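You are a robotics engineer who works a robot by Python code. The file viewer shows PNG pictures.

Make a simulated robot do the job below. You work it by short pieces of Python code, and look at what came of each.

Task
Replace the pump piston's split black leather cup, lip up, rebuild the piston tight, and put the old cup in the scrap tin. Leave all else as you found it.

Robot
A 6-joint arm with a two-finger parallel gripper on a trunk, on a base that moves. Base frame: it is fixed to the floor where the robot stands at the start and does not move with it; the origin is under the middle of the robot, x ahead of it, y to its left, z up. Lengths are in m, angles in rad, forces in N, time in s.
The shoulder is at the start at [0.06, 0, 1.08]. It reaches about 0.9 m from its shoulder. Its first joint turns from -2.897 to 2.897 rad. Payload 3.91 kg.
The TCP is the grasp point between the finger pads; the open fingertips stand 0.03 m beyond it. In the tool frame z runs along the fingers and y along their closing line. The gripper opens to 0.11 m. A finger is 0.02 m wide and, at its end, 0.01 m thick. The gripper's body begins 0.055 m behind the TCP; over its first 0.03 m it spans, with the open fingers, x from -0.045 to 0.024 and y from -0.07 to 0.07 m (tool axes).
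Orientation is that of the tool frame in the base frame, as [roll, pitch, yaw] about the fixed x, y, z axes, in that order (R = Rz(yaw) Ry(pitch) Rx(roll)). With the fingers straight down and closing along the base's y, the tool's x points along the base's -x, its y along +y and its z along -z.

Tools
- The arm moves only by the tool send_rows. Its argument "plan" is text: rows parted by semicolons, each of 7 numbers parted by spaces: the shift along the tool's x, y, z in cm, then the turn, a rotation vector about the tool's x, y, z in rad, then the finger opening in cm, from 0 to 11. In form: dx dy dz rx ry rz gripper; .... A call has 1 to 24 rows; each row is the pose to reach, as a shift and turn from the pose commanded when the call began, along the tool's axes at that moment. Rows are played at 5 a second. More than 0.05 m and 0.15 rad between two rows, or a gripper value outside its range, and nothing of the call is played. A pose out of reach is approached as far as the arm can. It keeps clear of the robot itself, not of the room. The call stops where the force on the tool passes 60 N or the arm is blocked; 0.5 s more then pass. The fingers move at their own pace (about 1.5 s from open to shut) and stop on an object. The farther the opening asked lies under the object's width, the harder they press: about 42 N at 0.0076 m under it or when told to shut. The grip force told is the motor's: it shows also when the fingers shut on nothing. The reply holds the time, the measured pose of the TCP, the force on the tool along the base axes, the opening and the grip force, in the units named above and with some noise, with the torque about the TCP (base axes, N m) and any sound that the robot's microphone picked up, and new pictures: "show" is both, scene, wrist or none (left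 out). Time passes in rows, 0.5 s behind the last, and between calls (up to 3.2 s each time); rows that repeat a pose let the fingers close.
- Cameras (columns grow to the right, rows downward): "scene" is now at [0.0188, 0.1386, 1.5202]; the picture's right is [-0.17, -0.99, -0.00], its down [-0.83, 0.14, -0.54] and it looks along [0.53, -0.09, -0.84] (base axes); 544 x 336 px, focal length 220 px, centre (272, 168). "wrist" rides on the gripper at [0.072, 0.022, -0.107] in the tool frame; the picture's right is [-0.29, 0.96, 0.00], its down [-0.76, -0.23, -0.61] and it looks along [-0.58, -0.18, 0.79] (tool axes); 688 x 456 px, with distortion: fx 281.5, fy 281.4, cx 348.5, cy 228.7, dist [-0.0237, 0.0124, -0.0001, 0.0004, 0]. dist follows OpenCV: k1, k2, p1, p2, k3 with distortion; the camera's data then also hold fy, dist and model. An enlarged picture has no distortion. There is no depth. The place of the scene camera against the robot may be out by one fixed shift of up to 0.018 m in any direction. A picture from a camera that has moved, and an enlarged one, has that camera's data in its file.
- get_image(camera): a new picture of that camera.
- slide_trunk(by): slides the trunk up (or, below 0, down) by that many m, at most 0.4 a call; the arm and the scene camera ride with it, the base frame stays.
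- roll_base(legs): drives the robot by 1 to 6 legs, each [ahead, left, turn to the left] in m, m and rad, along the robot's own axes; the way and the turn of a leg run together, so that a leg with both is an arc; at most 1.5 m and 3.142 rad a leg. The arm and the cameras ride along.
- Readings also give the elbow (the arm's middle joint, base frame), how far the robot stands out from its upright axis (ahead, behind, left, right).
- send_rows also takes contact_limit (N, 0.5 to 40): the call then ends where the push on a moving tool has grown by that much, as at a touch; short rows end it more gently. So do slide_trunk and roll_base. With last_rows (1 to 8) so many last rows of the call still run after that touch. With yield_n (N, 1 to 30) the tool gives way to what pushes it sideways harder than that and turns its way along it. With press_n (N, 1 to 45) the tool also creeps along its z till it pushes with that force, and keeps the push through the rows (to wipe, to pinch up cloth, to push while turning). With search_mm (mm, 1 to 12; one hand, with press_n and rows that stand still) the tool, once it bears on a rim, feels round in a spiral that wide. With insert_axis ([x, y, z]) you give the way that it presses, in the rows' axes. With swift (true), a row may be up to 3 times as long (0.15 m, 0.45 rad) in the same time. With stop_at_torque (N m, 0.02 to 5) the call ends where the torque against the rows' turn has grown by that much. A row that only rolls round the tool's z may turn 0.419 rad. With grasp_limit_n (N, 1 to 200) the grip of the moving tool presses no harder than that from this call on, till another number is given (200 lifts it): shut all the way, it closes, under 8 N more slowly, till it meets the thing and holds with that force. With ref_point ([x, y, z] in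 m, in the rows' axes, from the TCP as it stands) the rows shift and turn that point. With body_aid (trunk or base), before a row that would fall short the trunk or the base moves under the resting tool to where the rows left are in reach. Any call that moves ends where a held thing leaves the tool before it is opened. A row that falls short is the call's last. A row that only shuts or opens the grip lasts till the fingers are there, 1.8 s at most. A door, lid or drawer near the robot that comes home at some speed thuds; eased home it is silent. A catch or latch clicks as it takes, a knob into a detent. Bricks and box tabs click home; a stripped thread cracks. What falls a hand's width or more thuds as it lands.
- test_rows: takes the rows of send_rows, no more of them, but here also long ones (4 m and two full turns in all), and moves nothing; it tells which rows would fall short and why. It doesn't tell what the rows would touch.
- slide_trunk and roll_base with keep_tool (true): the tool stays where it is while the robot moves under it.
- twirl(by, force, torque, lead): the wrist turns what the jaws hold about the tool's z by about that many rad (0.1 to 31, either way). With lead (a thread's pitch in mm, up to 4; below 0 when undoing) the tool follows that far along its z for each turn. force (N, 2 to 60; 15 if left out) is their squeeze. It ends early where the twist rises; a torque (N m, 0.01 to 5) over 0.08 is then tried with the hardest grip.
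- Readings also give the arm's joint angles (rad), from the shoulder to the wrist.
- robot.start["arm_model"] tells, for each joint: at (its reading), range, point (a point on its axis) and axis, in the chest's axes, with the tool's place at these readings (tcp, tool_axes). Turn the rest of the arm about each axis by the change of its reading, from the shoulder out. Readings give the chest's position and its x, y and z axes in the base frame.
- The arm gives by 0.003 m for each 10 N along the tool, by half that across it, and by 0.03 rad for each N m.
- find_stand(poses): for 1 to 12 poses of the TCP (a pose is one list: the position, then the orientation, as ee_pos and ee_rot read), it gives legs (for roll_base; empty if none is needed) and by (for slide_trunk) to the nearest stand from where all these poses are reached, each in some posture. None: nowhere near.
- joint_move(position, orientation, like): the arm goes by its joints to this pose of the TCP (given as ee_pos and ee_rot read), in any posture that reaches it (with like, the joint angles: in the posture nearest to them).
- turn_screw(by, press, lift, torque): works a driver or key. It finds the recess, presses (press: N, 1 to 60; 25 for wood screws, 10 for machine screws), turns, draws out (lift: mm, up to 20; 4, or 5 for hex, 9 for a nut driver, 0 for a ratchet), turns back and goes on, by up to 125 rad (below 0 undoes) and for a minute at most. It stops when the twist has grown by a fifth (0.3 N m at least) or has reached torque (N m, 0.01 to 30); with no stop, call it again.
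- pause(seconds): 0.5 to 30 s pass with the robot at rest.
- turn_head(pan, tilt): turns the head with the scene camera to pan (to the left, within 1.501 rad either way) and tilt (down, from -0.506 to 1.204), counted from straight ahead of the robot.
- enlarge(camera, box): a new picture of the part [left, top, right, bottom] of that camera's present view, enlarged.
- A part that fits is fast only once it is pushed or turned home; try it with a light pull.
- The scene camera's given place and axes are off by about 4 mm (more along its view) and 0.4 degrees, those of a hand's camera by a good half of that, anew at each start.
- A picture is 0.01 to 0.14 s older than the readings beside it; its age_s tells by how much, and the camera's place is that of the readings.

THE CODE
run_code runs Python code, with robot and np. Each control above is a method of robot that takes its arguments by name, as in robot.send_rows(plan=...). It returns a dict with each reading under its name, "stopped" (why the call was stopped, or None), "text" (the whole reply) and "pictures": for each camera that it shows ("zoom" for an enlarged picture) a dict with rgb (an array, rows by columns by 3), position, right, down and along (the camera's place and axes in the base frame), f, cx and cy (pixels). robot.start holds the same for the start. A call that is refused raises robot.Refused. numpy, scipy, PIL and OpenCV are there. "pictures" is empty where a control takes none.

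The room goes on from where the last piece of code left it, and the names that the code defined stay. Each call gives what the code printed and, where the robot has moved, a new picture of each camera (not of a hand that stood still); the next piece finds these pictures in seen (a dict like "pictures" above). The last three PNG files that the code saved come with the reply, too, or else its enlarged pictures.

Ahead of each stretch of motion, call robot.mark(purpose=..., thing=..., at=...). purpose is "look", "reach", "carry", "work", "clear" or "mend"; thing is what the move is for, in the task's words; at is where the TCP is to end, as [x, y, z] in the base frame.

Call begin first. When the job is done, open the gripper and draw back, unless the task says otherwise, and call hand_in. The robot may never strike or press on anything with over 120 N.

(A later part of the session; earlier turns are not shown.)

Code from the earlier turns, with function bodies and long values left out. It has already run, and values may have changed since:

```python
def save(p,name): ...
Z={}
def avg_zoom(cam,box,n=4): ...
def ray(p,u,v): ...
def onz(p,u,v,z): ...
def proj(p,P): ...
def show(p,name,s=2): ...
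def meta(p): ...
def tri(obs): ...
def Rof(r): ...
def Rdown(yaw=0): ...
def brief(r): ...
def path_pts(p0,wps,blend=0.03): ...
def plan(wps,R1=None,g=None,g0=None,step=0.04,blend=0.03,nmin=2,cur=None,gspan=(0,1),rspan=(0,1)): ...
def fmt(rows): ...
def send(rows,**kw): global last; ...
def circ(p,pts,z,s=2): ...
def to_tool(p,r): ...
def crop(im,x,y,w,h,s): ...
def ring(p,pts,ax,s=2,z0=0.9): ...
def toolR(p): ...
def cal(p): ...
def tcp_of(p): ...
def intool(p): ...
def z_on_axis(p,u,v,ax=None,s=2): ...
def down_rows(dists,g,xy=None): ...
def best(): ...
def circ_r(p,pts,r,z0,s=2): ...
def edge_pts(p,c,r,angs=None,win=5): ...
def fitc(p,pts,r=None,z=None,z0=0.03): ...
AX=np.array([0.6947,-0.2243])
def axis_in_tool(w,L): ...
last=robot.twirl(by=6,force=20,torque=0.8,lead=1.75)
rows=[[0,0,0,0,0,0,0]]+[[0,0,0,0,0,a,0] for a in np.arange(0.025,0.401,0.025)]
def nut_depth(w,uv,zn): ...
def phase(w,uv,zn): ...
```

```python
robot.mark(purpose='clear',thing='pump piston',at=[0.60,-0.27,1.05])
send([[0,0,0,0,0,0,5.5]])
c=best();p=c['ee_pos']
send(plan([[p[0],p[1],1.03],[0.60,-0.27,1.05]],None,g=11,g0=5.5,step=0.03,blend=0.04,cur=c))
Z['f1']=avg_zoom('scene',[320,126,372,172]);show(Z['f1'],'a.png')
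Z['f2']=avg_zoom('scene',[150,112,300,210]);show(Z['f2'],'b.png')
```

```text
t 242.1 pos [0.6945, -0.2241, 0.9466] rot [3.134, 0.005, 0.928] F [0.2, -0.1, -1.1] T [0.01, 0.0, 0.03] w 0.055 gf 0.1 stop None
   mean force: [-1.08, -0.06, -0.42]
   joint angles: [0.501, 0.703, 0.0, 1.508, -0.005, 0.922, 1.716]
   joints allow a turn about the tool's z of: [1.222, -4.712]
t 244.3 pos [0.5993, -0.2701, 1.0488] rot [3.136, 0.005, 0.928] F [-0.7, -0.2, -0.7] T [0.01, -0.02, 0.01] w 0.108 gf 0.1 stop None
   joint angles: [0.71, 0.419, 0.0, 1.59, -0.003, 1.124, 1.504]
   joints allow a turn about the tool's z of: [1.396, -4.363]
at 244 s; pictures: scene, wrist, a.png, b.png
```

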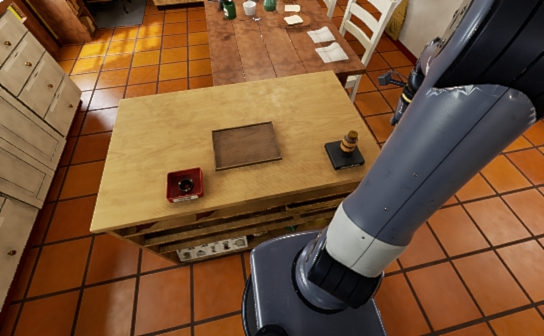

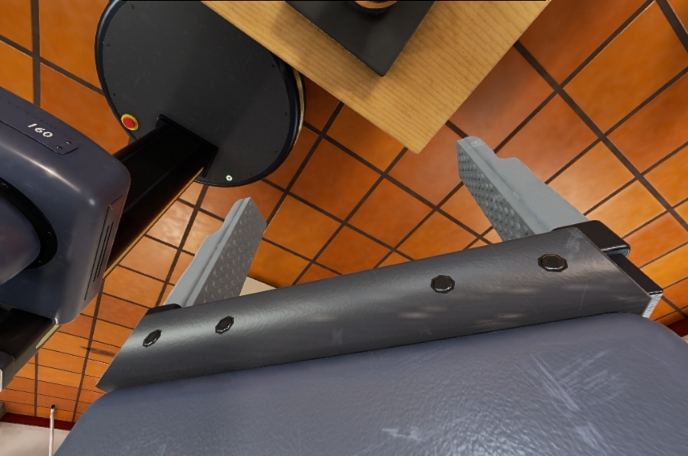

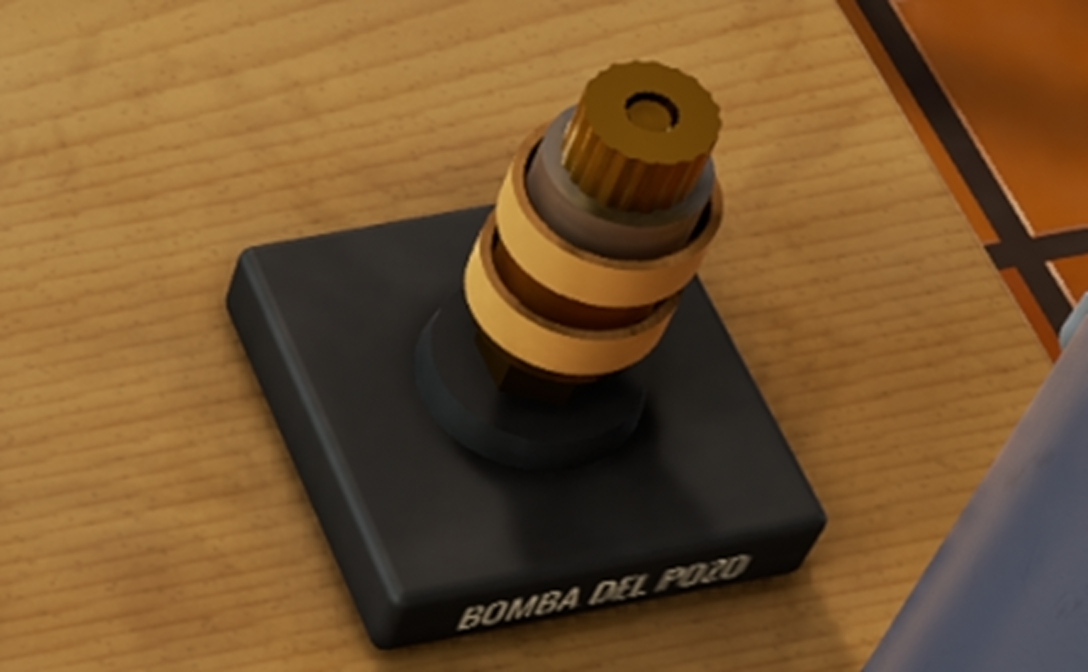

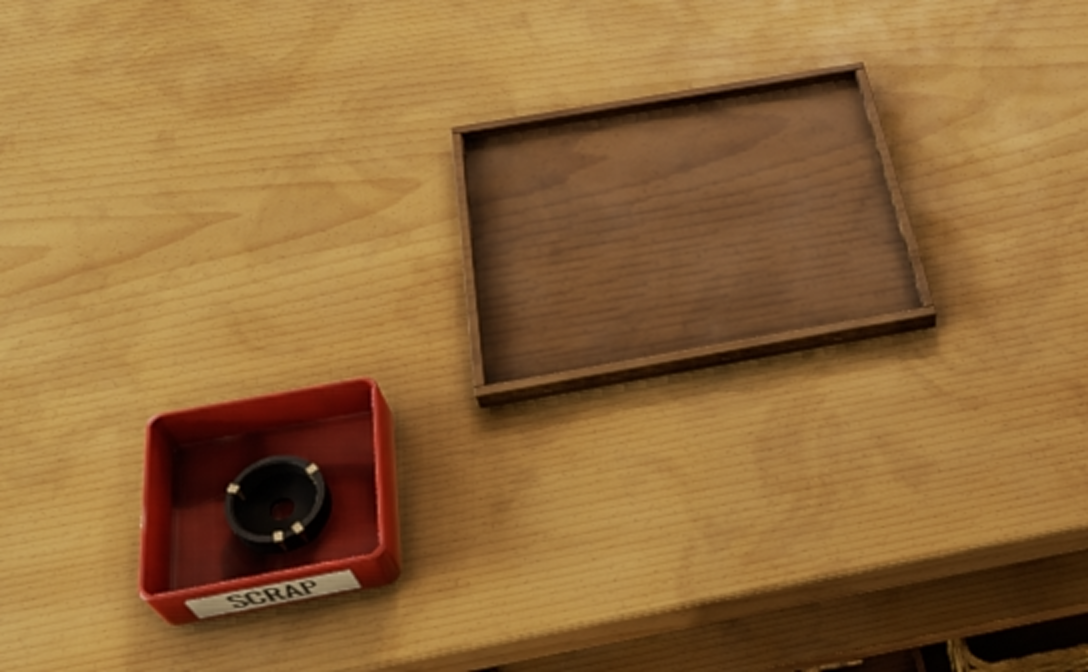

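Request:
hand_in()

```text
Handed in.
```

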